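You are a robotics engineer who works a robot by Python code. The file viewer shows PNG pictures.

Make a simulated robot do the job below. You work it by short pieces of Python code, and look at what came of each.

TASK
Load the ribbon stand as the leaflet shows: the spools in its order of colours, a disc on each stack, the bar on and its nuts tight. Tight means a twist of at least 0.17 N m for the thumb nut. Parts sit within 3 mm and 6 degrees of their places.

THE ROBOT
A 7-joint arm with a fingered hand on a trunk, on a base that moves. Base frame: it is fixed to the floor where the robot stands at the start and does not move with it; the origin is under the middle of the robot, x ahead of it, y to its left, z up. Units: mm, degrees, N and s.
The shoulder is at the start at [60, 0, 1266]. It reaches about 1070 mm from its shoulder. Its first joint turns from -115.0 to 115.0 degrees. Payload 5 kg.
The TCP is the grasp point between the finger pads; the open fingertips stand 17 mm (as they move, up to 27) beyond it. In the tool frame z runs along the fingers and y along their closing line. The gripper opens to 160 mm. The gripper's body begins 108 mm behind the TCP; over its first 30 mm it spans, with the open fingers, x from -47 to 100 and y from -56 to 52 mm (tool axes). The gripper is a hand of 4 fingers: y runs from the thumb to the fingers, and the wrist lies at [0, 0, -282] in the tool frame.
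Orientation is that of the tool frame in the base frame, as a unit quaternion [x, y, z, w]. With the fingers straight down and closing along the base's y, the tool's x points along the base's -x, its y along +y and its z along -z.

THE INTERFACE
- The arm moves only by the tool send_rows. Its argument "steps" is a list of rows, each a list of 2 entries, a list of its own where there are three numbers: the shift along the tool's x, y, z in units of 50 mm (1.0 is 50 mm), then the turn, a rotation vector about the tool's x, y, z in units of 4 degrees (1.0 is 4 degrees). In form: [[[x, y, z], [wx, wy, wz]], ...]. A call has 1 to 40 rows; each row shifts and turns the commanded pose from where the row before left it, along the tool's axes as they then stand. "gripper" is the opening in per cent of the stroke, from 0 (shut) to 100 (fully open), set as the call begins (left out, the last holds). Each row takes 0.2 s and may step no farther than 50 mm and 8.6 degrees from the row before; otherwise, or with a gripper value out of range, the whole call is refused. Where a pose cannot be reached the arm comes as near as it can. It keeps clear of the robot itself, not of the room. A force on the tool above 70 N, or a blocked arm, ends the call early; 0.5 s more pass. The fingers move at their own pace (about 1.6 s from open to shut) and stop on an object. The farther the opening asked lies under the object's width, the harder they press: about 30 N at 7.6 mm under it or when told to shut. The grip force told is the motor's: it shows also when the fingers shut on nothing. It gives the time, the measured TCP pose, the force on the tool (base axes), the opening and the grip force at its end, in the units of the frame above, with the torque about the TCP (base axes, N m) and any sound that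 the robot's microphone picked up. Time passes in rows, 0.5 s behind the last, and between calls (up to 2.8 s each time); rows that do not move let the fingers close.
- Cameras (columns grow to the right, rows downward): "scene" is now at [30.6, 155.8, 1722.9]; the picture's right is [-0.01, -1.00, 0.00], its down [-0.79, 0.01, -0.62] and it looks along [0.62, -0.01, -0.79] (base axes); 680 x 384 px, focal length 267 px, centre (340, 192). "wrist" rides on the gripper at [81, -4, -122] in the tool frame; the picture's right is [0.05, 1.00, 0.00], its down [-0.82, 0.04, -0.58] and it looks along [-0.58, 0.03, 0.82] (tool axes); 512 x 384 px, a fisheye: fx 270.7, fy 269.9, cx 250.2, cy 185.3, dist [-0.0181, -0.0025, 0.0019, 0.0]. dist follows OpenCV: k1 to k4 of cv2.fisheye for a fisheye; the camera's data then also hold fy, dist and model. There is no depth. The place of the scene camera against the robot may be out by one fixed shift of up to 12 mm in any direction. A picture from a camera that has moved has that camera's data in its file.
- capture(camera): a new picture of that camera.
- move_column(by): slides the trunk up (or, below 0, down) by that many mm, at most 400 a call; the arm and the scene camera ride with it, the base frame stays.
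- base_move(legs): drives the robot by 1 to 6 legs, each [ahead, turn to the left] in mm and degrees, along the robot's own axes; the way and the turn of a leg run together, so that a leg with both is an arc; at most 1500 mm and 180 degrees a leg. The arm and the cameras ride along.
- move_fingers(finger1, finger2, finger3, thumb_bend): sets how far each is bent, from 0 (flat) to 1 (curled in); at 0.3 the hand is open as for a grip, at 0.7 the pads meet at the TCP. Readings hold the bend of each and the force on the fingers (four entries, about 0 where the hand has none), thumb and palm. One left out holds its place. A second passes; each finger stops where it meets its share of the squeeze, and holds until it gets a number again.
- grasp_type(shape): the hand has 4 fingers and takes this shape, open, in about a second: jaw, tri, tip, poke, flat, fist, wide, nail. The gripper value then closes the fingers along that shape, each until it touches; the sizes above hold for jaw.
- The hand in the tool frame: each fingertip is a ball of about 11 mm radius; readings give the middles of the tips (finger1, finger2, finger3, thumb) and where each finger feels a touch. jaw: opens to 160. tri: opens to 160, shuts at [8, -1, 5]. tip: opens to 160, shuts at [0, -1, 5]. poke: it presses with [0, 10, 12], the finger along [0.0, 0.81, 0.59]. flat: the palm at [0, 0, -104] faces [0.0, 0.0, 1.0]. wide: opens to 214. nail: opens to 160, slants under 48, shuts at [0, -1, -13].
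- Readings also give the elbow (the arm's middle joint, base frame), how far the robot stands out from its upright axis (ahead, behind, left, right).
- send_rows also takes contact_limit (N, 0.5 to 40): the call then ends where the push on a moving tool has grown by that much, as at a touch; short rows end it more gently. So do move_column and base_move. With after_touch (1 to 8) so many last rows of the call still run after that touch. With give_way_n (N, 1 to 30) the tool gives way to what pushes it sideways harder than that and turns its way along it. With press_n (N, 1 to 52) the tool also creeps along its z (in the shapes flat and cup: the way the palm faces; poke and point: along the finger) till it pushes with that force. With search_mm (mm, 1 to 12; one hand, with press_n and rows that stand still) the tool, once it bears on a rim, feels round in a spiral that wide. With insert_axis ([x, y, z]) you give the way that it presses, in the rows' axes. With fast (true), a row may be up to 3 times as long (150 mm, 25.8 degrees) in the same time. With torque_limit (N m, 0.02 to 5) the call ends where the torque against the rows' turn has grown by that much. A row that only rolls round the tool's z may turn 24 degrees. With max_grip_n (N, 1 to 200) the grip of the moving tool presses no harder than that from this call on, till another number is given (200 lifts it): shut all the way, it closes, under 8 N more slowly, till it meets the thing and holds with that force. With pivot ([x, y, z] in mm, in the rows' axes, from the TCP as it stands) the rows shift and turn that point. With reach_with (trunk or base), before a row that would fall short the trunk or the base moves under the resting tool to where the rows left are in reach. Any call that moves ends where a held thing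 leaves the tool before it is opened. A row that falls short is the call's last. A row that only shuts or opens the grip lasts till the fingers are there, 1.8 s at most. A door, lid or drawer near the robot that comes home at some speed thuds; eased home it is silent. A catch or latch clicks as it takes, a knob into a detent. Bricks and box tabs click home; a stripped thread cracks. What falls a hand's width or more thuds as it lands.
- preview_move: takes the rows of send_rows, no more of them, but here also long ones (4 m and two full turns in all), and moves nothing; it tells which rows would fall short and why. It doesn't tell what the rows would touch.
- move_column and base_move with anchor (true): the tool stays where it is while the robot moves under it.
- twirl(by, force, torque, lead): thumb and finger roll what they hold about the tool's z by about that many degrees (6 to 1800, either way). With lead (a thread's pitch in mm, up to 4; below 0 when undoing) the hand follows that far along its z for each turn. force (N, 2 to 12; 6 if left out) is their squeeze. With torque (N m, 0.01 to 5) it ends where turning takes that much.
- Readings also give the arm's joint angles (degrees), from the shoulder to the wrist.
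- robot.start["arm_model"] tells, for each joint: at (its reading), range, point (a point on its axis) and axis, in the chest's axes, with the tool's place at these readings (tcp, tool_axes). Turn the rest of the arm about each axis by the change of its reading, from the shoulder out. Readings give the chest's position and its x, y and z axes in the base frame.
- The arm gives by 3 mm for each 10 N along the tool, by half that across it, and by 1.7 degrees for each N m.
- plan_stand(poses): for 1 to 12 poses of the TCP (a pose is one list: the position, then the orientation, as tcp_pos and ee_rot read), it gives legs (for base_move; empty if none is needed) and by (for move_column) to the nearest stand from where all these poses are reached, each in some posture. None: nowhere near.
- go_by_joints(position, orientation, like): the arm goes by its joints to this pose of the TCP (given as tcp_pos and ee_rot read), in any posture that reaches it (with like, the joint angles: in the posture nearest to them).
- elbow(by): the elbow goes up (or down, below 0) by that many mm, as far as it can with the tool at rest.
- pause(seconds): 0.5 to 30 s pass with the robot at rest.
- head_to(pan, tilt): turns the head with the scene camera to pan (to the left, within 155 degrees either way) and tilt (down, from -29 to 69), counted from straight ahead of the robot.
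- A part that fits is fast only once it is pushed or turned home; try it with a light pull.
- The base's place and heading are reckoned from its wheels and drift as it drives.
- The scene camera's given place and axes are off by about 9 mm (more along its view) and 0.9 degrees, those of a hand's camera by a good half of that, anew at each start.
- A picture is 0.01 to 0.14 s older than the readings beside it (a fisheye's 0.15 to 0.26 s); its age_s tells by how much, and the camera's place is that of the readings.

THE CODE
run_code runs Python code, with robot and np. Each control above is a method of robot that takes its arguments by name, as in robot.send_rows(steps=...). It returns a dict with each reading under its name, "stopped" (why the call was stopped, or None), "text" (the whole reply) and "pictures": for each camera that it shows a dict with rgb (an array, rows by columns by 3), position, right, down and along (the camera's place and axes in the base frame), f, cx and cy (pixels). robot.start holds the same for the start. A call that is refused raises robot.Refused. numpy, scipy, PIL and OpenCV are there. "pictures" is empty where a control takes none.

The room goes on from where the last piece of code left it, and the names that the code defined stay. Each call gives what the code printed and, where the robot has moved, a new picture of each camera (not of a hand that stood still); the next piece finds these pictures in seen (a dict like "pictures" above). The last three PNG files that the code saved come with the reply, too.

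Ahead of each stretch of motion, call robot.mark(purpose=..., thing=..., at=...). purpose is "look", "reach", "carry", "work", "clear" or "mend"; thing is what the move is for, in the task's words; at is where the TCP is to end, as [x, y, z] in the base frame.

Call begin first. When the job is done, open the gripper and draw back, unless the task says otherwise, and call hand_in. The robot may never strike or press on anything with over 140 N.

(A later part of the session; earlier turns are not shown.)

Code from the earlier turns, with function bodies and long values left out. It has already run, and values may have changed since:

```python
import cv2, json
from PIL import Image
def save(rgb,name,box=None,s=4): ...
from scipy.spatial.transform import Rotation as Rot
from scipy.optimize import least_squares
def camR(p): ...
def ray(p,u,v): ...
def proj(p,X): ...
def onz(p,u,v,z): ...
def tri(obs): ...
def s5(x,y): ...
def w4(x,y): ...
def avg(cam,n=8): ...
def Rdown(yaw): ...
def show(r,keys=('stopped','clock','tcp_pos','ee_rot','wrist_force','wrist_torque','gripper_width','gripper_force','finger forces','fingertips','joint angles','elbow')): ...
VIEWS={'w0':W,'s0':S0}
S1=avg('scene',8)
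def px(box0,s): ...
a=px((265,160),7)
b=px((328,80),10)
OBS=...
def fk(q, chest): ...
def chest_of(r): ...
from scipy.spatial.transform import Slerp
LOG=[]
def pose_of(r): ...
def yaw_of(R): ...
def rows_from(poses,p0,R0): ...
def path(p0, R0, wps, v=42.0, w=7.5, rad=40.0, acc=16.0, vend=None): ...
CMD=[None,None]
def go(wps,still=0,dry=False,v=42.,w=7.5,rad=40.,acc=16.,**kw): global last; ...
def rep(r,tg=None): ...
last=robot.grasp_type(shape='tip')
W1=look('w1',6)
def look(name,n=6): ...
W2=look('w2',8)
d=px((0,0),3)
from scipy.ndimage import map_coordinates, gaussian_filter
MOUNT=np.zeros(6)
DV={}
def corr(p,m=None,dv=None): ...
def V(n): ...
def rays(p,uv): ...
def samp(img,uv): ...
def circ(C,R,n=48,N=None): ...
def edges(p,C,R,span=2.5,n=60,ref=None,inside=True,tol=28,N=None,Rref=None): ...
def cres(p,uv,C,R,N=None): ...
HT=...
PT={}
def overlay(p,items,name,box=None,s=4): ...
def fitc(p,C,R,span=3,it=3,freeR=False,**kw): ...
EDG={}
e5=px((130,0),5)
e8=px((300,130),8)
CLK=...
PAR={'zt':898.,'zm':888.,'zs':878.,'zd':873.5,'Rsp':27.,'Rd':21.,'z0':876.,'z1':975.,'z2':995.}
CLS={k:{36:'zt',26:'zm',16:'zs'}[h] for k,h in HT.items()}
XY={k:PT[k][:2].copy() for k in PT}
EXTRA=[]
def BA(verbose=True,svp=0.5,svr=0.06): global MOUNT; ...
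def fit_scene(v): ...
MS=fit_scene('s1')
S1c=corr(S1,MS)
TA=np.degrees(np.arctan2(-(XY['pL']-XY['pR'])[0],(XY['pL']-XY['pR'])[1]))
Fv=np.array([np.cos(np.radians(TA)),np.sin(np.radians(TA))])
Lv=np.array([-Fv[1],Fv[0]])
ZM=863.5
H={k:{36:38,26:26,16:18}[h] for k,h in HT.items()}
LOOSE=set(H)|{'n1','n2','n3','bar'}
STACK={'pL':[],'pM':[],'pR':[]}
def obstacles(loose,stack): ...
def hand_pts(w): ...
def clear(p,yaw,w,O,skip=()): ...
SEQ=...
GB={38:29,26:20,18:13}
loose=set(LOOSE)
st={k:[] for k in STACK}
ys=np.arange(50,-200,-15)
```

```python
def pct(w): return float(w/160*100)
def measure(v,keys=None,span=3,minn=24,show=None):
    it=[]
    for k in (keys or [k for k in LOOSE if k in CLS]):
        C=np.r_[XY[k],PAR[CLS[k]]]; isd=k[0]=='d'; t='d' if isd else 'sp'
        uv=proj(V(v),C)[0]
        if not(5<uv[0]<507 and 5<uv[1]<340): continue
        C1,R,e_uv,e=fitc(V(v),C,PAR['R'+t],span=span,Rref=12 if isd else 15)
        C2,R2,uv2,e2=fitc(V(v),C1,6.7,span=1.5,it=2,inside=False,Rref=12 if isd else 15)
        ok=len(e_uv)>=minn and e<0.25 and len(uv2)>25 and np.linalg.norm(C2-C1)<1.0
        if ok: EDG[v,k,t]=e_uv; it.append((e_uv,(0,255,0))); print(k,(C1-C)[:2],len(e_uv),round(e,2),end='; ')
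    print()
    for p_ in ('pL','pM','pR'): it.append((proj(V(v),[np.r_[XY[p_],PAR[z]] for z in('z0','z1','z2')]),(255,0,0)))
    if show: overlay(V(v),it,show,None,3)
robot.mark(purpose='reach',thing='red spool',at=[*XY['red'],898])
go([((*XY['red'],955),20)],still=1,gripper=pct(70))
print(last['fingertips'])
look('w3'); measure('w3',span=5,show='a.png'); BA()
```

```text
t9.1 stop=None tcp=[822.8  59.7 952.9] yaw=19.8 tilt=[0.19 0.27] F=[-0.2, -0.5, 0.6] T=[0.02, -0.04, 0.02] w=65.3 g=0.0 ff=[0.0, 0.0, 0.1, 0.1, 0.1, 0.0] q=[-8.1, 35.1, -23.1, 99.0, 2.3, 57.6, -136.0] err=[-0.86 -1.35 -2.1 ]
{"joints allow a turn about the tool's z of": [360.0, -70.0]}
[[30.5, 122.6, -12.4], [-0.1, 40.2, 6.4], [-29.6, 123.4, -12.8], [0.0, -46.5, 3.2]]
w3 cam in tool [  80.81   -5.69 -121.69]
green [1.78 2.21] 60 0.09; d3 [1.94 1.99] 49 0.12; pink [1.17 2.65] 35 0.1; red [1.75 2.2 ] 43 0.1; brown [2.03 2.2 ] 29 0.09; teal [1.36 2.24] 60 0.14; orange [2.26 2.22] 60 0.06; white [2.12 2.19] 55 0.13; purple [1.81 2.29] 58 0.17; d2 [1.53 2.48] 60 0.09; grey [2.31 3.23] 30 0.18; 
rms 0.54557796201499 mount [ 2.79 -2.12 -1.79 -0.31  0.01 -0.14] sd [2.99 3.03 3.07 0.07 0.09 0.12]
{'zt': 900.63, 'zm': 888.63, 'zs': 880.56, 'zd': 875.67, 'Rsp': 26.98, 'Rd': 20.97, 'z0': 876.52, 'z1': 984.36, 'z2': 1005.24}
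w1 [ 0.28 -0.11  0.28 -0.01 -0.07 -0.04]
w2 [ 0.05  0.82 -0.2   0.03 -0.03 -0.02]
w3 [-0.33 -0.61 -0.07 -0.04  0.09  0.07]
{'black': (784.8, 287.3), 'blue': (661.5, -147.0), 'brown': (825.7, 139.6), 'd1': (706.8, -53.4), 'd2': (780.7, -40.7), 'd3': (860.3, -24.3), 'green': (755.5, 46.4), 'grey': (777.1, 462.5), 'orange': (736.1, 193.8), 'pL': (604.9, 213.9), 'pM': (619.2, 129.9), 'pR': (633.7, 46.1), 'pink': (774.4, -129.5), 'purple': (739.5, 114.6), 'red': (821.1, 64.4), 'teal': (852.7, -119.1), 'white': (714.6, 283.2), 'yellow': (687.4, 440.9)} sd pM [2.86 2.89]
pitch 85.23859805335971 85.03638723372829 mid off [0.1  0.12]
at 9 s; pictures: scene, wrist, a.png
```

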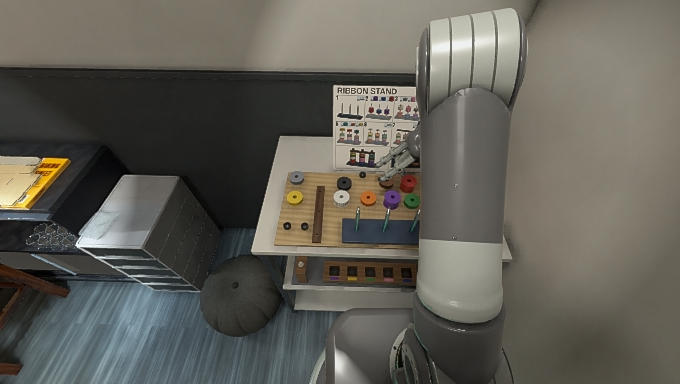

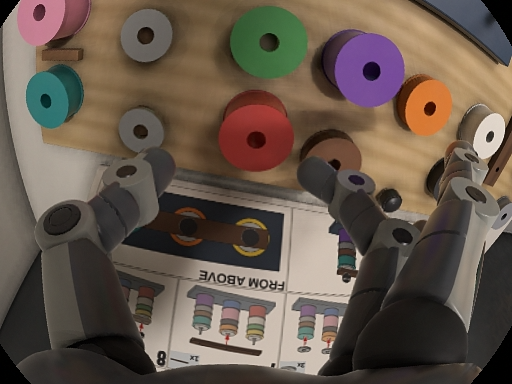

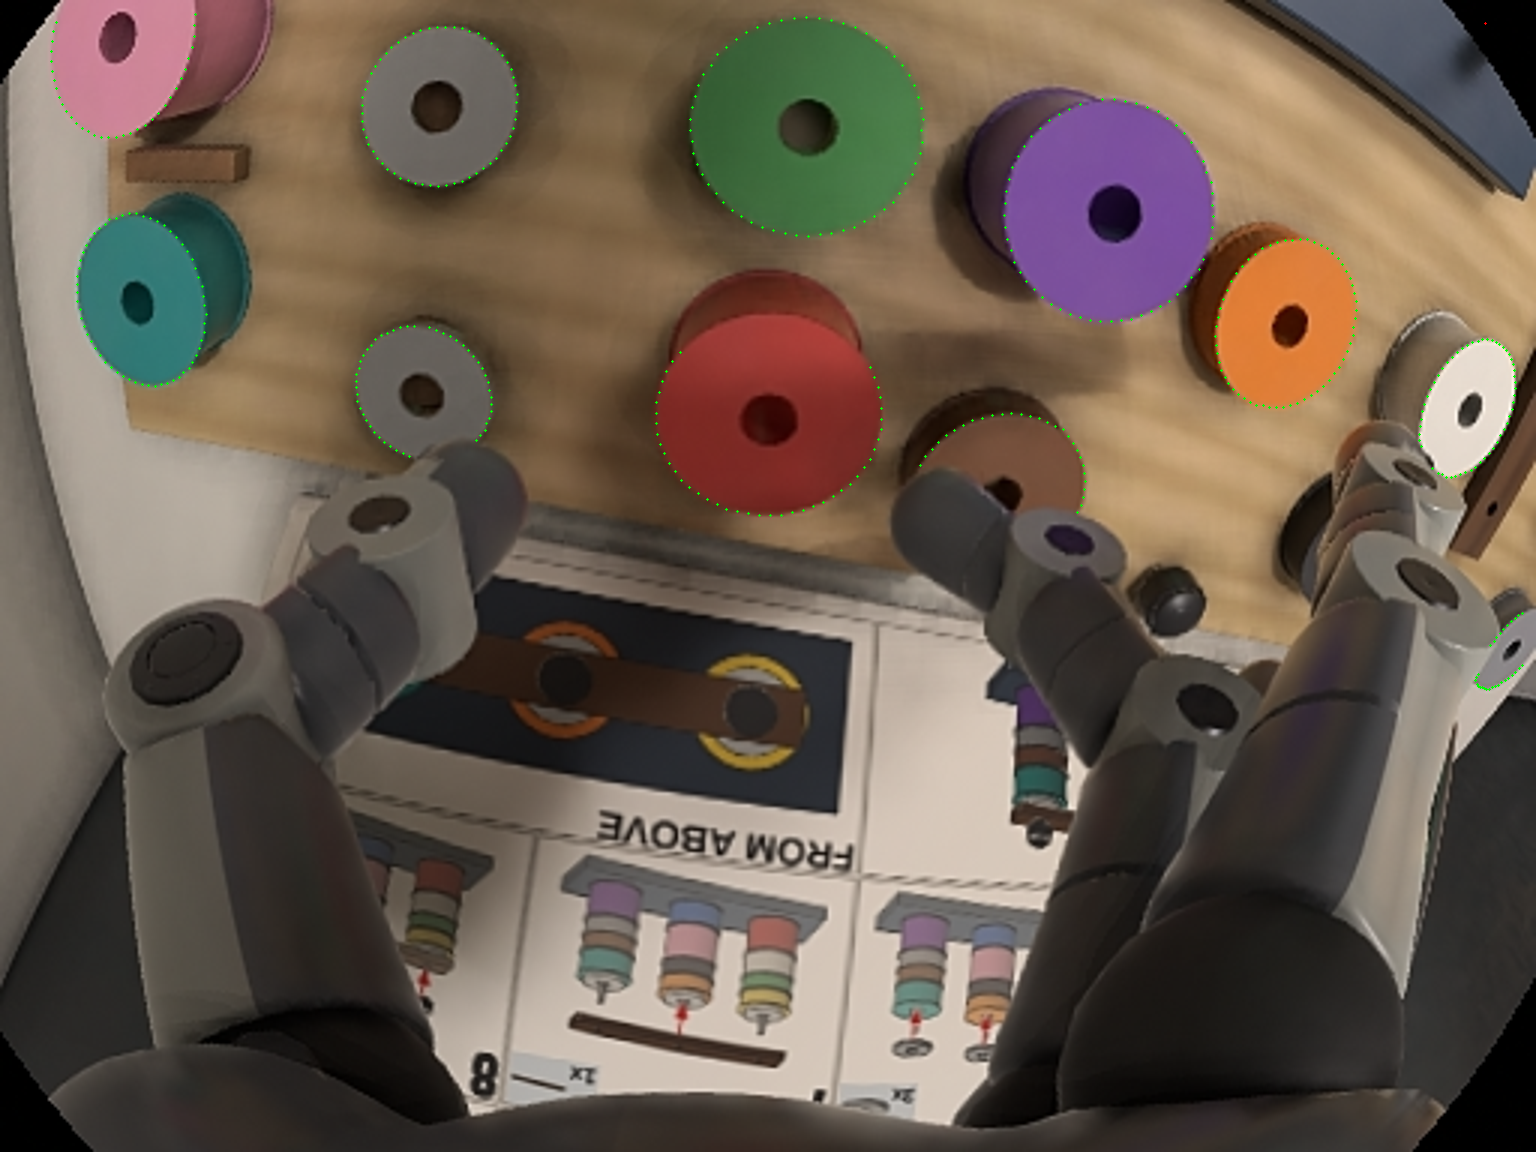

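```python
def toolcam(v,m=None):
    p=corr(VIEWS[v],MOUNT if m is None else m); t,R=pose_of(VIEWS[v]['r']); q=dict(p)
    q['position']=R.inv().apply(p['position']-t); q['right'],q['down'],q['along']=(R.inv().as_matrix()@camR(p)).T; return q
for v in('w1','w2','w3'):
    q=toolcam(v,np.zeros(6)); print(q['position'],np.round(q['right'],4).tolist(),np.round(q['along'],4).tolist())
q=toolcam('w3')
for n,uv,x in [('tPIP',d(186,657),13),('tDIP',d(379,513),13),('f2PIP',d(1207,710),12),('f2DIP',d(1068,540),12),('f1PIP',d(1427,582),42),('f1DIP',d(1411,473),42)]:
    o,dd=ray(q,*uv); print(n,o+dd*(x-o[0])/dd[0])
def sph(q,C,r,n=60):
    a_=np.array(C)-q['position']; D=np.linalg.norm(a_); a_/=D; u=np.cross(a_,[0,1,0]); u/=np.linalg.norm(u); w=np.cross(a_,u); t=np.linspace(0,2*np.pi,n)
    s=r/D; return proj(q,q['position']+a_*np.sqrt(1-s*s)+s*(np.outer(np.cos(t),u)+np.outer(np.sin(t),w)))
ft=last['fingertips']; q0=toolcam('w3',np.zeros(6))
overlay(q,[(sph(q,ft[i],11),(0,255,0)) for i in(0,1,3)]+[(sph(q0,ft[i],11),(255,0,0)) for i in(0,1,3)],'a.png',(100,120,380,240),6)
```

```text
[  82.08   -5.16 -119.74] [0.0515, 0.9987, -0.0007] [-0.5773, 0.0303, 0.816]
[  80.79   -6.46 -121.05] [0.0495, 0.9988, 0.0015] [-0.5775, 0.0274, 0.8159]
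[  80.81   -5.69 -121.69] [0.0496, 0.9988, -0.0001] [-0.5776, 0.0288, 0.8158]
tPIP [ 13.   -80.29 -53.56]
tDIP [ 13.   -62.46 -14.94]
f2PIP [ 12.    64.22 -53.83]
f2DIP [ 12.    55.   -12.67]
f1PIP [ 42.    83.11 -62.81]
f1DIP [ 42.   108.35 -31.62]
at 9 s; pictures: a.png
```

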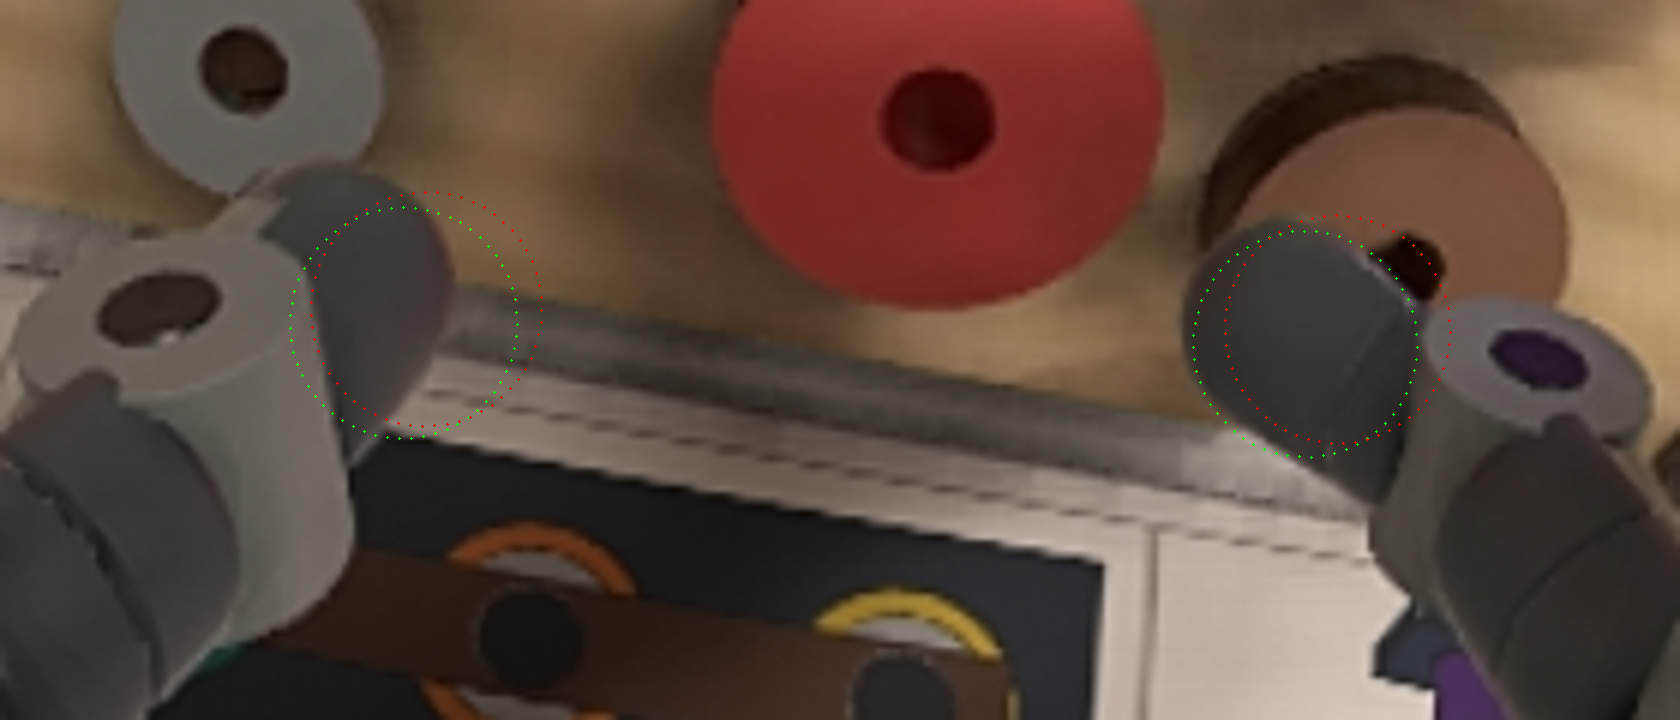

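```python
last=robot.pause(seconds=0.5); print(last['text'])
look('w3b'); q=toolcam('w3b'); q0=toolcam('w3b',np.zeros(6)); ft=last['fingertips']; print(VIEWS['w3b']['position'],VIEWS['w3']['position'])
overlay(q,[(sph(q,ft[i],11),(0,255,0)) for i in(0,1,3)]+[(sph(q0,ft[i],11),(255,0,0)) for i in(0,1,3)],'a.png',(100,120,380,240),6)
```

```text
clock: 9.6
tcp_pos: [822.7, 59.8, 952.9]
ee_rot: [-0.172, 0.985, 0.002, 0.002]
wrist_force: [-0.2, -0.3, -0.3]
mean force: [0.25, -0.33, 0.31]
wrist_torque: [0.02, 0.01, 0.0]
gripper_width: 69.6
gripper_force: 0.1
shape: tip
bend: [0.04, 0.53, 0.05, 0.53]
finger forces: [0.1, 0.0, 0.0, 0.0, 0.1, 0.0]
fingertips: [[28.6, 121.0, -10.4], [0.0, 44.7, 4.9], [-30.0, 119.2, -9.6], [0.0, -47.5, 4.7]]
joint angles: [-8.1, 35.1, -23.1, 99.0, 2.3, 57.5, -136.0]
elbow: [500.5, 106.7, 1460.5]
trunk travel left (down, up): [-775.0, 215.0]
robot x, y, heading: [197.0, 20.3, 11.9]
stands out: [680.0, 302.0, 345.0, 345.0]
chest position: [200.9, 22.2, 1166.1]
chest axes: [[0.9784, 0.2066, -0.0001], [-0.2066, 0.9784, 0.0], [0.0001, 0.0001, 1.0]]
head pan, tilt: [-0.5, 51.9]
w3b cam in tool [  80.81   -5.69 -121.69]
[ 748.2   26.5 1074.2] [ 748.3   26.4 1074.2]
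at 10 s; pictures: scene, wrist, a.png
```

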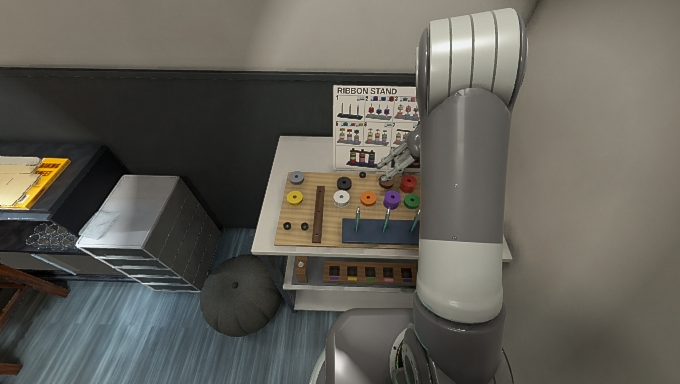

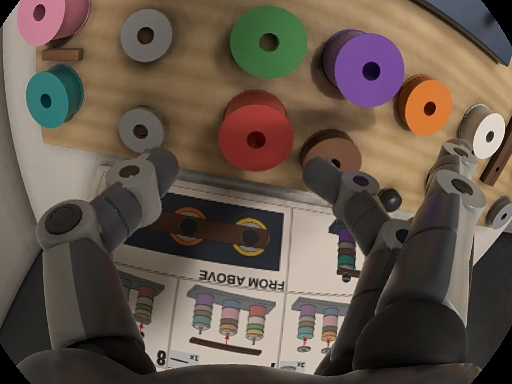

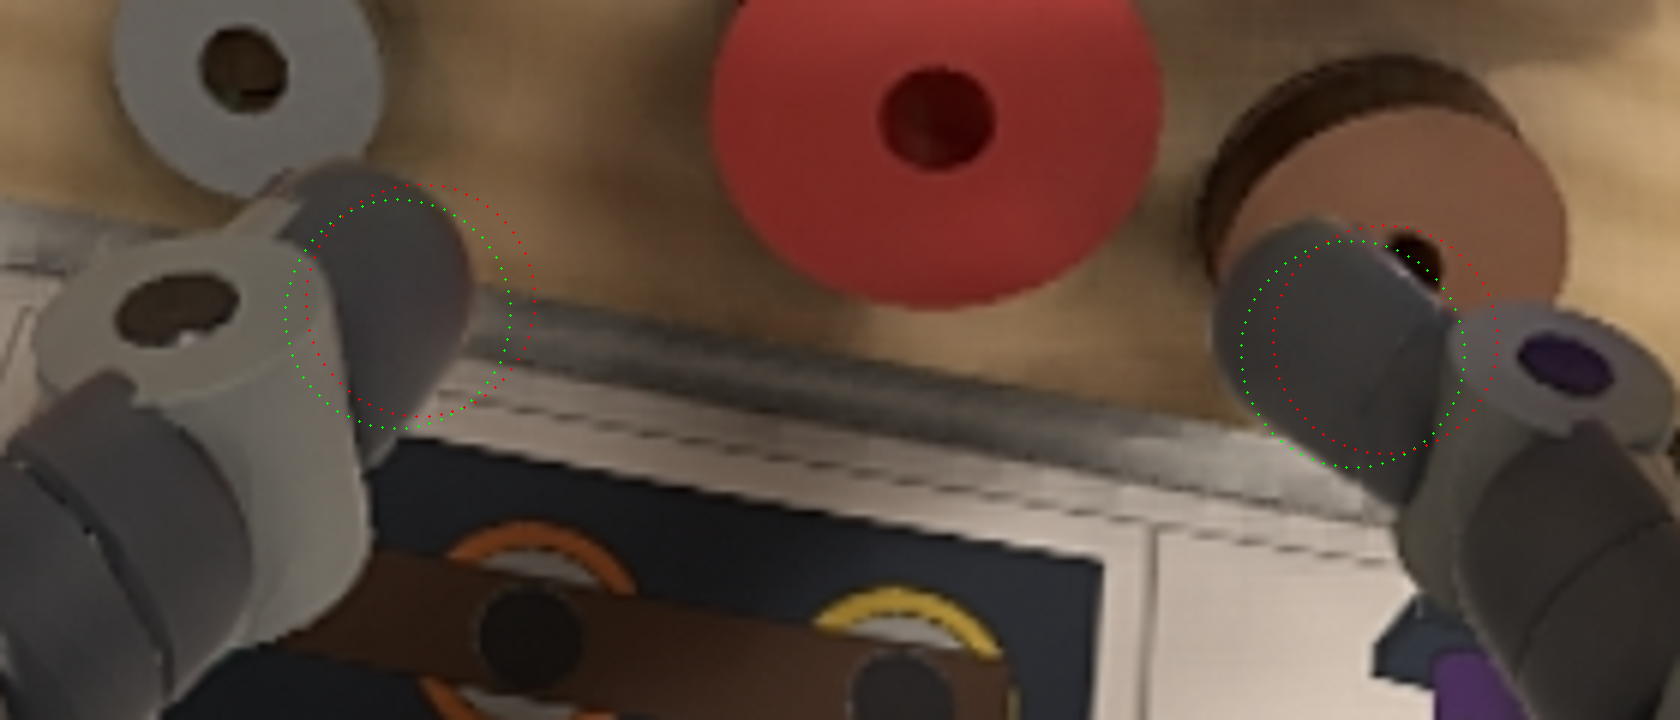

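```python
g6=px((100,120),6)
TIPOBS=[('w3b',1,[g6(1213,320),g6(1228,265),g6(1262,232),g6(1310,217),g6(1222,372)]),('w3b',3,[g6(472,290),g6(460,232),g6(420,185),g6(365,161),g6(466,335)])]
def tipres(cams,xy,pa,m):
    out=[]
    for v,i,uv in TIPOBS:
        q=toolcam(v,m); dd=rays(q,np.array(uv)); C=np.array(VIEWS[v]['r']['fingertips'][i])-q['position']
        out.append((np.linalg.norm(np.cross(dd,C),axis=1)-pa['rt'])/0.9)
    return np.r_[np.concatenate(out),(pa['rt']-11)/0.5]
PAR['rt']=11.; EXTRA[:]=[tipres]; BA()
q=toolcam('w3b'); overlay(q,[(sph(q,ft[i],11),(0,255,0)) for i in(0,1,3)],'a.png',(100,120,512,240),4)
```

```text
rms 0.5464600197917253 mount [ 5.89  0.57 -0.21 -0.31  0.04 -0.17] sd [0.45 0.61 1.97 0.06 0.08 0.11]
{'zt': 901.13, 'zm': 889.14, 'zs': 881.09, 'zd': 876.19, 'Rsp': 26.96, 'Rd': 20.95, 'z0': 877.02, 'z1': 984.77, 'z2': 1005.63, 'rt': 11.01}
w1 [ 0.37 -0.05  0.25 -0.   -0.07 -0.04]
w2 [-0.22  0.85 -0.21  0.03 -0.02 -0.02]
w3 [-0.13 -0.74 -0.04 -0.04  0.08  0.06]
{'black': (786.4, 291.0), 'blue': (663.6, -143.0), 'brown': (827.4, 143.4), 'd1': (708.8, -49.4), 'd2': (782.6, -36.7), 'd3': (862.1, -20.3), 'green': (757.4, 50.3), 'grey': (778.6, 466.0), 'orange': (737.9, 197.6), 'pL': (606.8, 217.6), 'pM': (621.2, 133.6), 'pR': (635.7, 49.9), 'pink': (776.4, -125.4), 'purple': (741.4, 118.5), 'red': (822.9, 68.3), 'teal': (854.5, -115.0), 'white': (716.4, 286.9), 'yellow': (689.1, 444.4)} sd pM [1.07 0.69]
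pitch 85.16617937852779 84.9569040558381 mid off [0.1  0.12]
at 10 s; pictures: a.png
```

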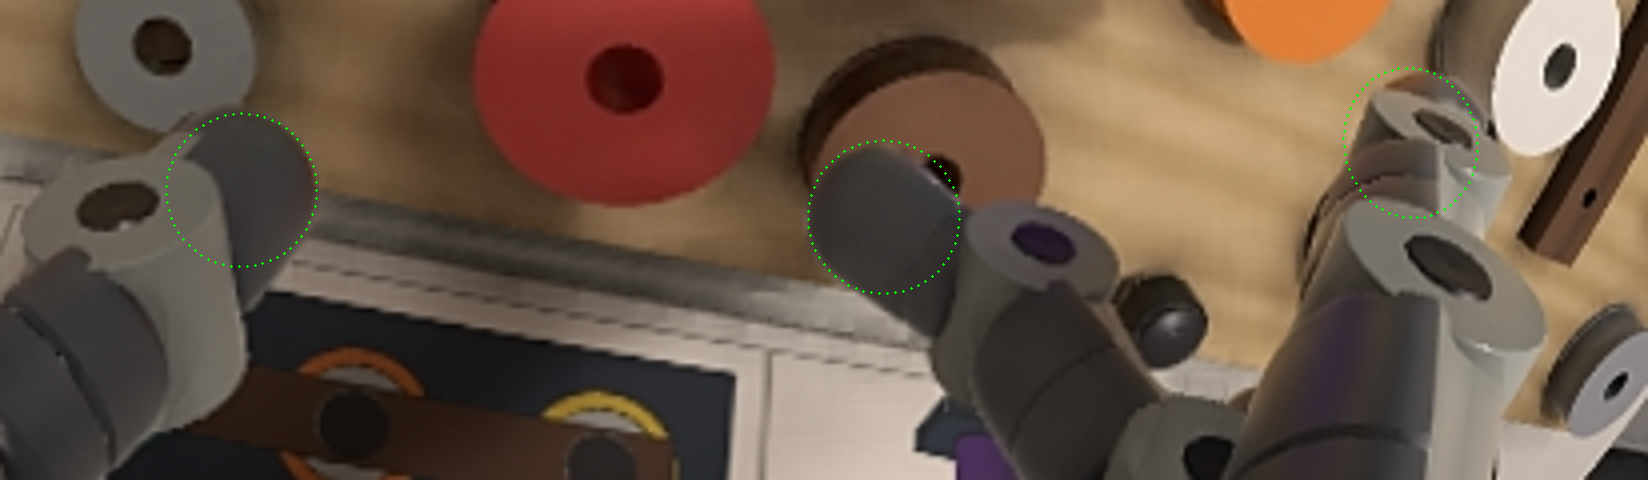

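```python
def hand_pts(w):
    out=[]
    chains=[[(0,46,-104,15),(0,max(66,w/2+36),-54,14),(0,w/2+25,-13,13),(0,w/2+10,5,11)],
            [(0,-44,-104,17),(0,-75,-54,16),(0,-w/2-23,-15,14),(0,-w/2-12.5,4.5,11)]]+[[(x,46,-104,15),(x,89,-63,14),(x,113,-32,13),(x,122,-11,11)] for x in(30,-30)]
    for ch in chains:
        for a_,b_ in zip(ch[:-1],ch[1:]):
            for t in np.linspace(0,1,7): out.append(np.array(a_)*(1-t)+np.array(b_)*t)
    for x in (-40,-20,0,20,40,65,90):
        for y in (-40,-20,0,20,40): out.append([x,y,-114 if x<50 else -118,10])
    return np.array(out,float)
def upd_misc():
    for k,uv in (('n2',e5(1571,350)),('n1',e5(1693,398)),('n3',d(881,580))): PT[k]=onz(V('w2'),*uv,879)
    for k in('b0','b1','b2'): PT[k]=onz(V('w2'),*OBS['w2'][k],874)
upd_misc()
loose=set(LOOSE); st={k:[] for k in STACK}; ys=np.arange(50,-130,-10); print(' '*14+''.join(f'{y:5d}' for y in ys))
for k,p in SEQ:
    O=obstacles(loose,st); g=GB[H[k]]+5
    print(f'{k:8s} pick ',''.join(f'{clear(np.r_[XY[k],ZM+g],y,66,O,(k,))[0]:5.0f}' for y in ys))
    loose.discard(k); O=obstacles(loose,st)
    print(f'{p:8s} put  ',''.join(f'{min(clear(np.r_[XY[p],PAR["z0"]+sum(H[j] for j in st[p])+g+dz],y,64,O,(p,p+"s"))[0] for dz in(0,20,40,60)):5.0f}' for y in ys))
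    st[p].append(k)
```

```text
50   40   30   20   10    0  -10  -20  -30  -40  -50  -60  -70  -80  -90 -100 -110 -120
red      pick     -3   -3    5    6    3    1    1    3   -7  -17  -24  -28  -29  -26  -29  -29  -25  -18
pL       put      21   21    8   -4  -11   -5    8   21   21   21   22   22   22   22   24   22   14   15
purple   pick      9    3    1    0    0    1    2    7   10   15   17   13   11   11   13   18   23   16
pR       put       5   -7  -17   -5   -3   -4  -17   -8    5   15   14   15   14   13   14   15   14   15
blue     pick     47   47   35   32   25   15   12   13   13   12   -1  -13  -13   -9  -13  -13   -6   13
pM       put       5   -7  -18   -9  -12   -9  -18   -8    4    7    5    7    5    4    5    6    5    7
pink     pick     21   23   21   22   20   18   18   21   21   17    9    3   -1   -3   -2    1    6   13
pM       put       9   -4  -13   -5  -12   -5  -13   -5    8   20   32   40   39   39   39   40   32   21
white    pick     11   12   10    7    6    9   10   13   17   13    6   -1   -6   -9   -9   -7   -3    3
pL       put      18   10    3   -4  -11   -5    3    9   17   26   35   43   51   53   50   43   34   23
grey     pick     35   44   47   38   31   26   24   24   28   20   12    6    3    2    5   10   17   26
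pR       put       7   -6  -17   -7   -9   -7  -17   -6    7   19   30   36   35   35   35   36   34   25
green    pick     -2   -2    1    0    3    0    0    0    0    0    0    0    7    7    4    5    5    5
pL       put      24   17   10   -2   -8   -2    9   17   23   30   37   45   52   58   52   45   38   31
black    pick      5    3    5   10   12   18   17   14   13   -7  -32  -36  -37  -34  -37  -37  -33  -26
pM       put      18    7   -1   -2   -8   -2   -1    7   18   26   35   43   50   57   51   44   35   27
brown    pick      0    0    4   18   14   10   -1  -16  -29  -39  -47  -51  -51  -48  -51  -51  -47  -40
pR       put      15    3   -5   -7   -9   -7   -6    2   14   25   35   43   50   53   51   43   34   25
teal     pick     12   14   12   13   14   16   16    1  -12  -22  -29  -14  -24  -30   25   42   35   30
pR       put      24   17   10    7    4    7   10   17   23   30   37   44   51   58   52   45   37   30
orange   pick     -1   17   22   20   20   20   22   25   19   20    7    4   12    5    5   15   18   25
pM       put      18   10    3   -1   -3   -1    3    9   17   26   35   43   51   57   50   43   35   27
yellow   pick     23   18   15   13   13   13   15   19   23   29   36   39   34   31   31   34   20   12
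pL       put      18   10    3   -1   -3   -1    3    9   17   26   35   43   51   57   50   43   35   27
at 10 s; pictures: none, as the robot has not moved
```

```python
def meanCT():
    ps=[];Rs=[];seen_=set()
    for v,p in VIEWS.items():
        if v[0]=='w' and 'r' in p and 'tcp_pos' in p['r'] and v!='w3b':
            q=toolcam_raw(v); ps.append(q['position']); Rs.append(camR(q))
    return np.mean(ps,0),Rot.from_matrix(Rs).mean().as_matrix()
def toolcam_raw(v):
    p=corr(VIEWS[v],np.zeros(6)); t,R=pose_of(VIEWS[v]['r']); q=dict(p)
    q['position']=R.inv().apply(p['position']-t); q['right'],q['down'],q['along']=(R.inv().as_matrix()@camR(p)).T; return q
CT=meanCT(); print(CT[0])
def toolcam(v,m=None):
    q=dict(VIEWS[v]); q['position']=CT[0]; q['right'],q['down'],q['along']=CT[1].T
    return corr(q,MOUNT if m is None else m)
def vis_pose(v):
    c=V(v); q=toolcam(v); R=camR(c)@camR(q).T; return c['position']-R@q['position'],Rot.from_matrix(R)
BA(False)
def sync(v):
    p,R=vis_pose(v); t,Rm=pose_of(last)
    print('vis',p,'yaw %.2f'%yaw_of(R),'tilt',np.degrees(R.apply([0,0,1])[:2]),'vis-read',p-t,'vis-cmd',None if CMD[0] is None else p-CMD[0])
    CMD[0]=p
    if CMD[1] is None: CMD[1]=R
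    else: CMD[1]=Slerp([0,1],Rot.concatenate([CMD[1],R]))(0.5)
def over(k,yaw,z,off=(0,-1)):  # TCP that puts tool point off over k
    c=XY[k] if isinstance(k,str) else np.array(k[:2]); return np.r_[c-Rdown(yaw).apply([off[0],off[1],0])[:2],z]
Z0=[[0,0,0],[0,0,0]]
def grip(w,n=1,**kw):
    global last
    last=robot.send_rows(steps=[Z0]*n,gripper=pct(w),**kw); LOG.append(last); rep(last); print(last['fingertips'],last['text'].split('\n')[-2:]); return last
sync('w3')
go([(over('red',20,PAR['zt']-3.5),20)],v=25,acc=12)
grip(0,max_grip_n=12)
print(last['text'])
```

```text
[  81.23   -5.77 -120.83]
vis [822.87  59.14 953.62] yaw 19.84 tilt [0.11 0.25] vis-read [ 0.17 -0.66  0.72] vis-cmd [-0.79 -1.91 -1.38]
t11.1 stop=None tcp=[823.3  69.3 898.3] yaw=20.0 tilt=[-0.07 -0.25] F=[-0.1, -0.9, -0.2] T=[0.0, 0.02, 0.0] w=69.6 g=0.0 ff=[0.0, 0.0, 0.0, 0.0, 0.1, 0.1] q=[-8.2, 40.4, -21.7, 99.3, 6.3, 51.5, -134.8] err=[ 0.24 -0.17 -0.02]
{"joints allow a turn about the tool's z of": [360.0, -80.0]}
t12.8 stop=None tcp=[823.3  69.1 898.1] yaw=20.0 tilt=[-0.07 -0.25] F=[0.2, -0.3, 0.2] T=[-0.01, 0.03, 0.0] w=49.8 g=12.5 ff=[0.1, 10.7, 0.1, 0.0, 10.5, 0.0] q=[-8.2, 40.3, -21.7, 99.4, 6.3, 51.5, -134.8]
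{'mean force': [0.25, -0.23, 0.03], 'touch': [None, [-0.5, 26.7, 6.1], None, [1.2, -26.1, 3.8]], "joints allow a turn about the tool's z of": [360.0, -80.0]}
[[30.2, 110.8, -4.5], [0.0, 35.1, 6.6], [-29.6, 112.1, -4.0], [-0.4, -37.3, 4.2]] ['chest axes: [[0.9784, 0.2066, -0.0001], [-0.2066, 0.9784, -0.0001], [0.0001, 0.0001, 1.0]]', 'head pan, tilt: [-0.5, 51.9]']
clock: 12.8
tcp_pos: [823.3, 69.1, 898.1]
ee_rot: [-0.174, 0.985, -0.002, -0.001]
wrist_force: [0.2, -0.3, 0.2]
mean force: [0.25, -0.23, 0.03]
wrist_torque: [-0.01, 0.03, 0.0]
gripper_width: 49.8
gripper_force: 12.5
shape: tip
bend: [0.13, 0.58, 0.13, 0.58]
finger forces: [0.1, 10.7, 0.1, 0.0, 10.5, 0.0]
fingertips: [[30.2, 110.8, -4.5], [0.0, 35.1, 6.6], [-29.6, 112.1, -4.0], [-0.4, -37.3, 4.2]]
touch: [-, [-0.5, 26.7, 6.1], -, [1.2, -26.1, 3.8]]
joint angles: [-8.2, 40.3, -21.7, 99.4, 6.3, 51.5, -134.8]
elbow: [528.3, 119.0, 1438.2]
joints allow a turn about the tool's z of: [360.0, -80.0]
trunk travel left (down, up): [-775.0, 215.0]
robot x, y, heading: [197.0, 20.3, 11.9]
stands out: [685.0, 302.0, 345.0, 345.0]
chest position: [201.2, 21.9, 1164.3]
chest axes: [[0.9784, 0.2066, -0.0001], [-0.2066, 0.9784, -0.0001], [0.0001, 0.0001, 1.0]]
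head pan, tilt: [-0.5, 51.9]
at 13 s; pictures: scene, wrist
```

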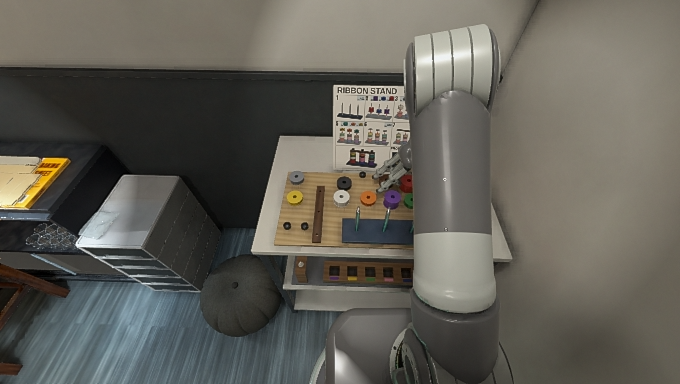

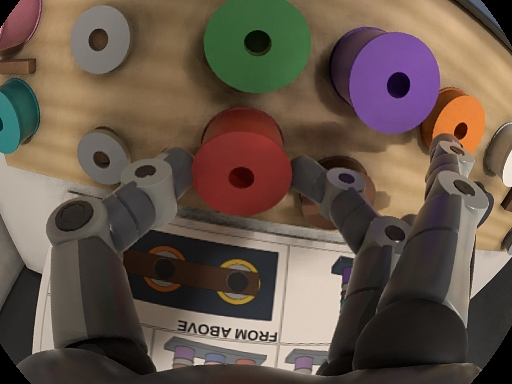

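```python
def inhand(v,R=27.,z0=-3,Rref=15,hole=6.75,show=None,xy0=(0,-1)):
    q=toolcam(v); C=np.array([xy0[0],xy0[1],z0],float); N=np.array([0,0,1.])
    for it,span in enumerate((7,4,2,1.5)):
        uv=edges(q,C,R,span=span,n=90,N=N,Rref=Rref,tol=22); uh=edges(q,C,hole,span=span,n=30,N=N,Rref=Rref,inside=False,tol=22)
        def f(x):
            n=np.r_[x[3:5],1]; n/=np.linalg.norm(n)
            return np.r_[cres(q,uv,x[:3],R,n),0.5*cres(q,uh,x[:3],x[5],n),x[3:5]*(60 if it<2 else 3),(x[5]-hole)*2]
        s=least_squares(f,np.r_[C,N[:2],hole],loss='cauchy',f_scale=0.3); C=s.x[:3]; N=np.r_[s.x[3:5],1]; N/=np.linalg.norm(N)
    e=np.abs(cres(q,uv,C,R,N)); print('in hand',C,'tilt',np.degrees(N[:2]),'n',(e<0.6).sum(),'med',round(np.median(e),2),'hole',round(s.x[5],2))
    if show: overlay(q,[(uv,(0,255,0)),(uh,(255,255,0)),(proj(q,circ(C,R,30,N)),(255,255,255))],show,(150,80,340,250),5)
    return C,N
LOOSE.discard('red')
look('w4'); measure('w4'); BA(False); sync('w4'); Ch,Nh=inhand('w4')
robot.mark(purpose='carry',thing='red spool',at=[*XY['pL'],912])
p=CMD[0].copy(); tgt=over('pL',-30,1065,(28,-1))
go([(p+[0,0,70],20),(np.r_[p[:2]*0.6+tgt[:2]*0.4,1065],0),(tgt,-30)],still=1,rad=50)
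look('w5'); Ch,Nh=inhand('w5',show='b.png'); measure('w5',span=5,show='a.png')
```

```text
w4 cam in tool [  80.73   -3.47 -121.47]
green [-0.39  1.8 ] 47 0.18; d3 [-0.42  1.92] 50 0.09; orange [-0.13  1.66] 38 0.07; purple [-0.29  1.78] 60 0.09; d2 [-0.48  1.93] 60 0.11; 
vis [823.17  70.69 898.87] yaw 20.08 tilt [-0.08 -0.11] vis-read [-0.13  1.59  0.77] vis-cmd [0.11 1.22 0.56]
in hand [ 0.45 -0.67 -3.29] tilt [-0.09 -0.83] n 68 med 0.15 hole 6.88
t15.7 stop=None tcp=[ 630.6  206.2 1064. ] yaw=-30.1 tilt=[-0.14 -0.08] F=[-1.0, 0.0, 0.0] T=[0.03, -0.03, 0.0] w=49.8 g=11.9 ff=[0.1, 10.7, 0.1, 0.1, 10.6, 0.0] q=[-42.5, 5.2, -30.8, 122.2, -13.7, 62.6, -54.9] err=[-0.87  1.19 -1.  ]
{'touch': [None, [-0.9, 27.3, 6.0], None, [1.2, -27.7, 4.0]], "joints allow a turn about the tool's z of": [230.0, -120.0]}
w5 cam in tool [  81.1    -4.49 -121.78]
in hand [ 0.45 -0.56 -3.3 ] tilt [-0.49 -0.71] n 53 med 0.16 hole 6.83
green [-1.4 -1.3] 46 0.18; brown [-0.92 -1.35] 44 0.15; teal [-2.31 -2.98] 60 0.1; d2 [-1.63 -1.43] 42 0.23; black [ 0.18 -1.25] 38 0.13; grey [ 1.02 -1.44] 57 0.12; yellow [ 1.33 -0.74] 60 0.1;
at 16 s; pictures: scene, wrist, b.png, a.png
```

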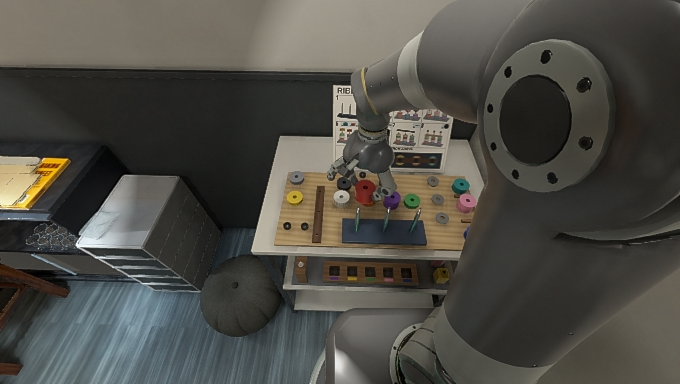

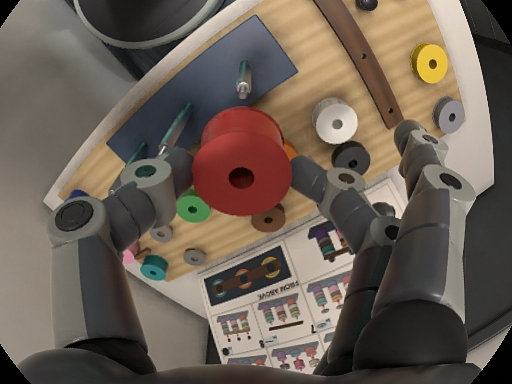

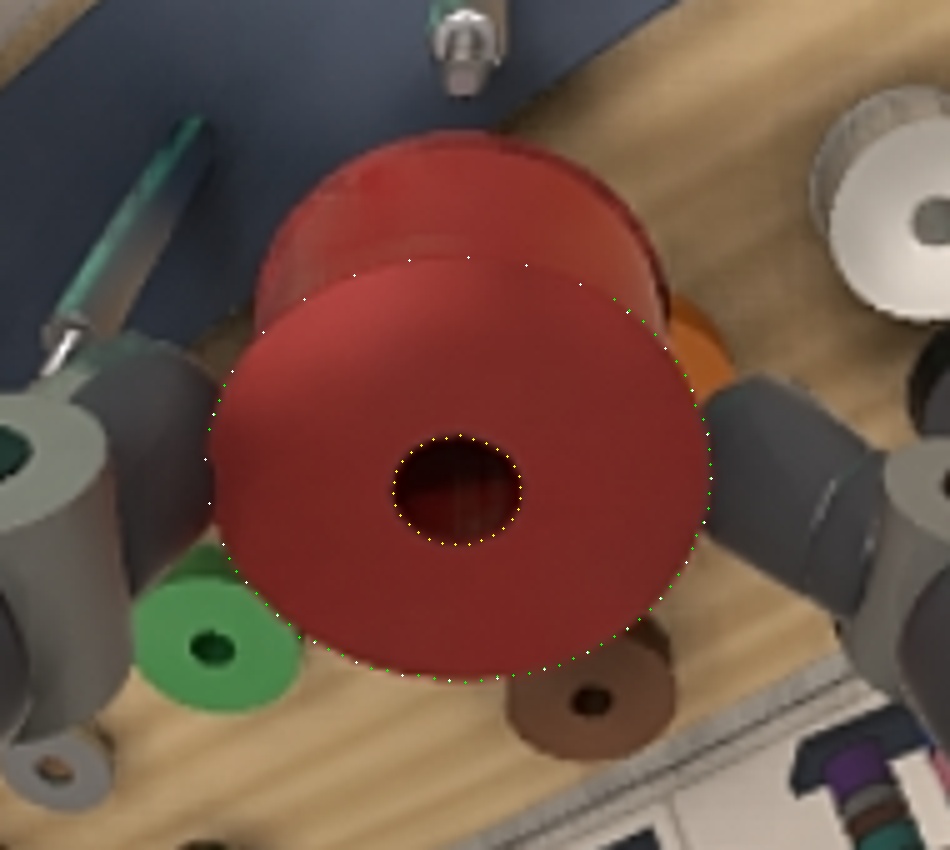

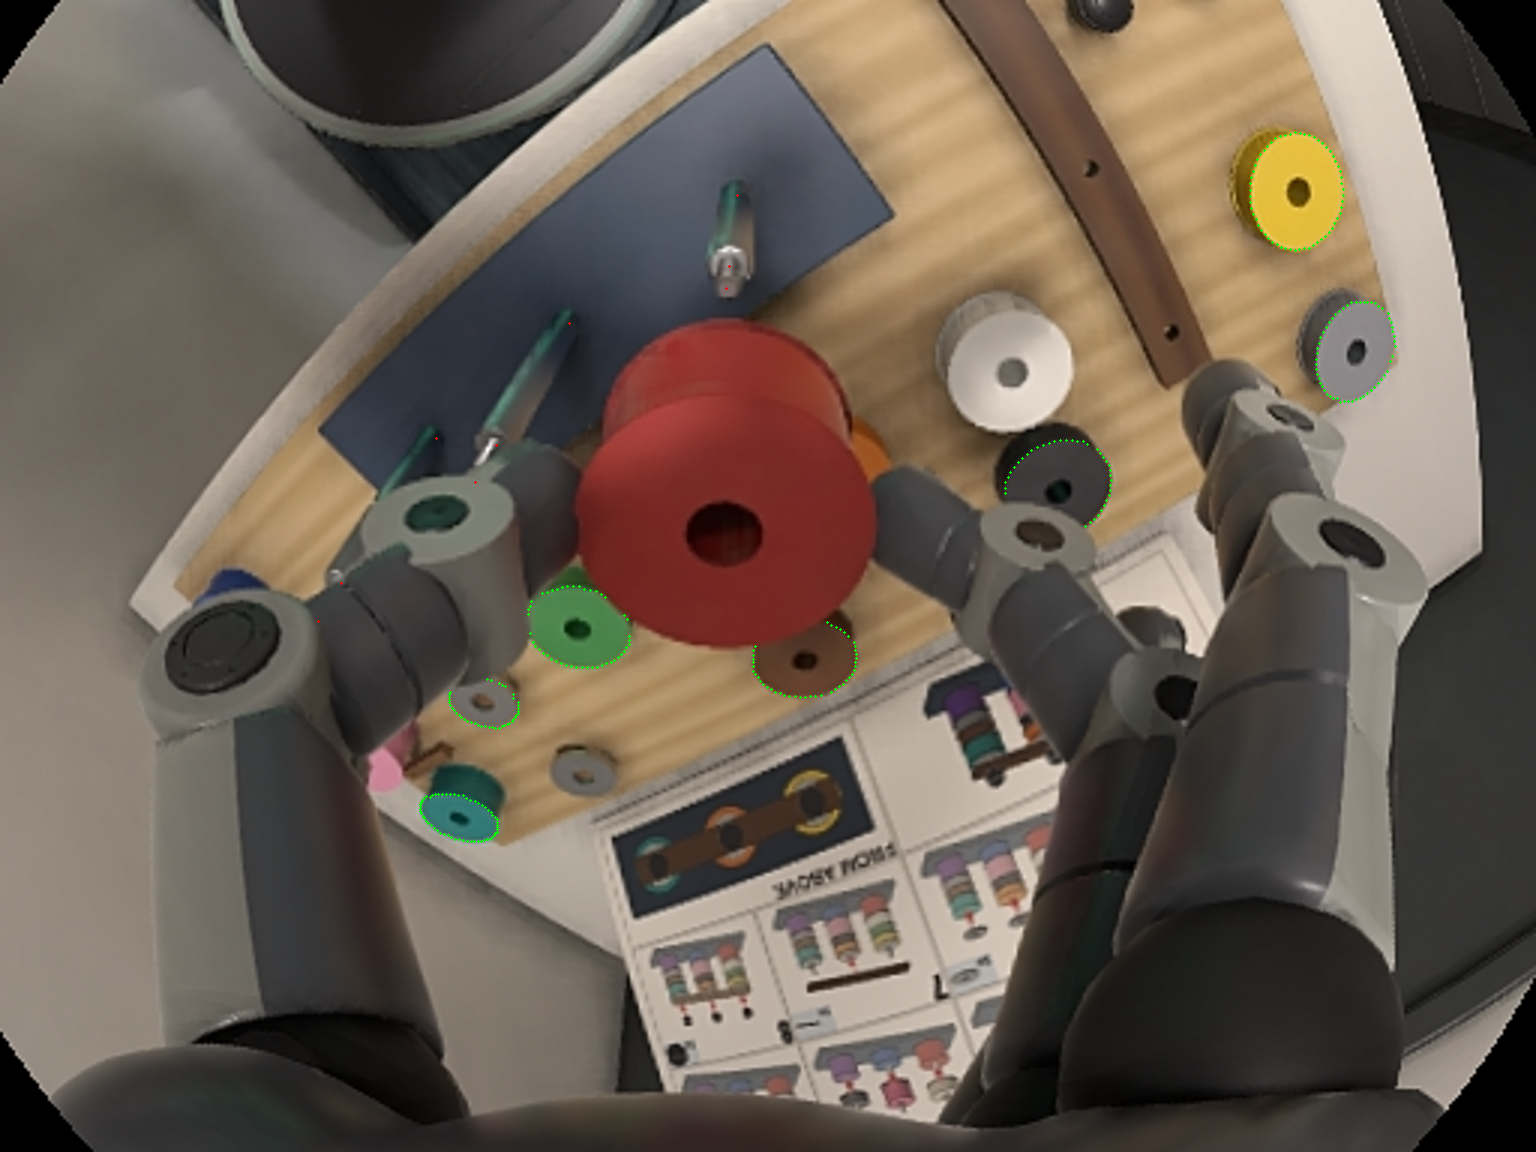

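```python
BA(svp=0.8,svr=0.1)
v='w5'
it=[(proj(V(v),circ(np.r_[XY[p_],PAR[z]],r_,24)),(255,0,0)) for p_ in('pL','pM','pR') for z,r_ in(('z0',5),('z1',5),('z2',2.7))]
overlay(V(v),it,'a.png',(140,50,270,165),12)
```

```text
rms 0.5412349502759467 mount [ 5.61  1.41  0.4  -0.29  0.15 -0.29] sd [0.47 0.61 1.74 0.07 0.1  0.13]
{'zt': 900.82, 'zm': 888.88, 'zs': 880.7, 'zd': 875.84, 'Rsp': 26.98, 'Rd': 20.96, 'z0': 876.59, 'z1': 984.5, 'z2': 1005.38, 'rt': 11.13}
w1 [ 0.27  0.04  0.26 -0.02 -0.1  -0.09]
w2 [-0.58  1.69 -0.14  0.   -0.04 -0.09]
w3 [-0.09 -0.02 -0.09 -0.05  0.09  0.  ]
w4 [ 0.27 -1.05  0.02 -0.02 -0.02 -0.01]
w5 [ 0.1  -0.32 -0.04  0.08 -0.03  0.37]
{'black': (787.0, 292.3), 'blue': (664.8, -142.5), 'brown': (828.3, 144.6), 'd1': (709.8, -48.7), 'd2': (783.7, -35.8), 'd3': (863.4, -19.2), 'green': (758.3, 51.2), 'grey': (778.8, 467.4), 'orange': (738.5, 198.7), 'pL': (607.3, 218.5), 'pM': (621.8, 134.4), 'pR': (636.5, 50.6), 'pink': (777.7, -124.7), 'purple': (742.2, 119.4), 'red': (823.9, 69.4), 'teal': (855.8, -114.1), 'white': (716.9, 287.9), 'yellow': (689.3, 445.7)} sd pM [0.92 0.66]
pitch 85.29030053972838 85.09587231365815 mid off [0.1  0.12]
at 16 s; pictures: a.png
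```

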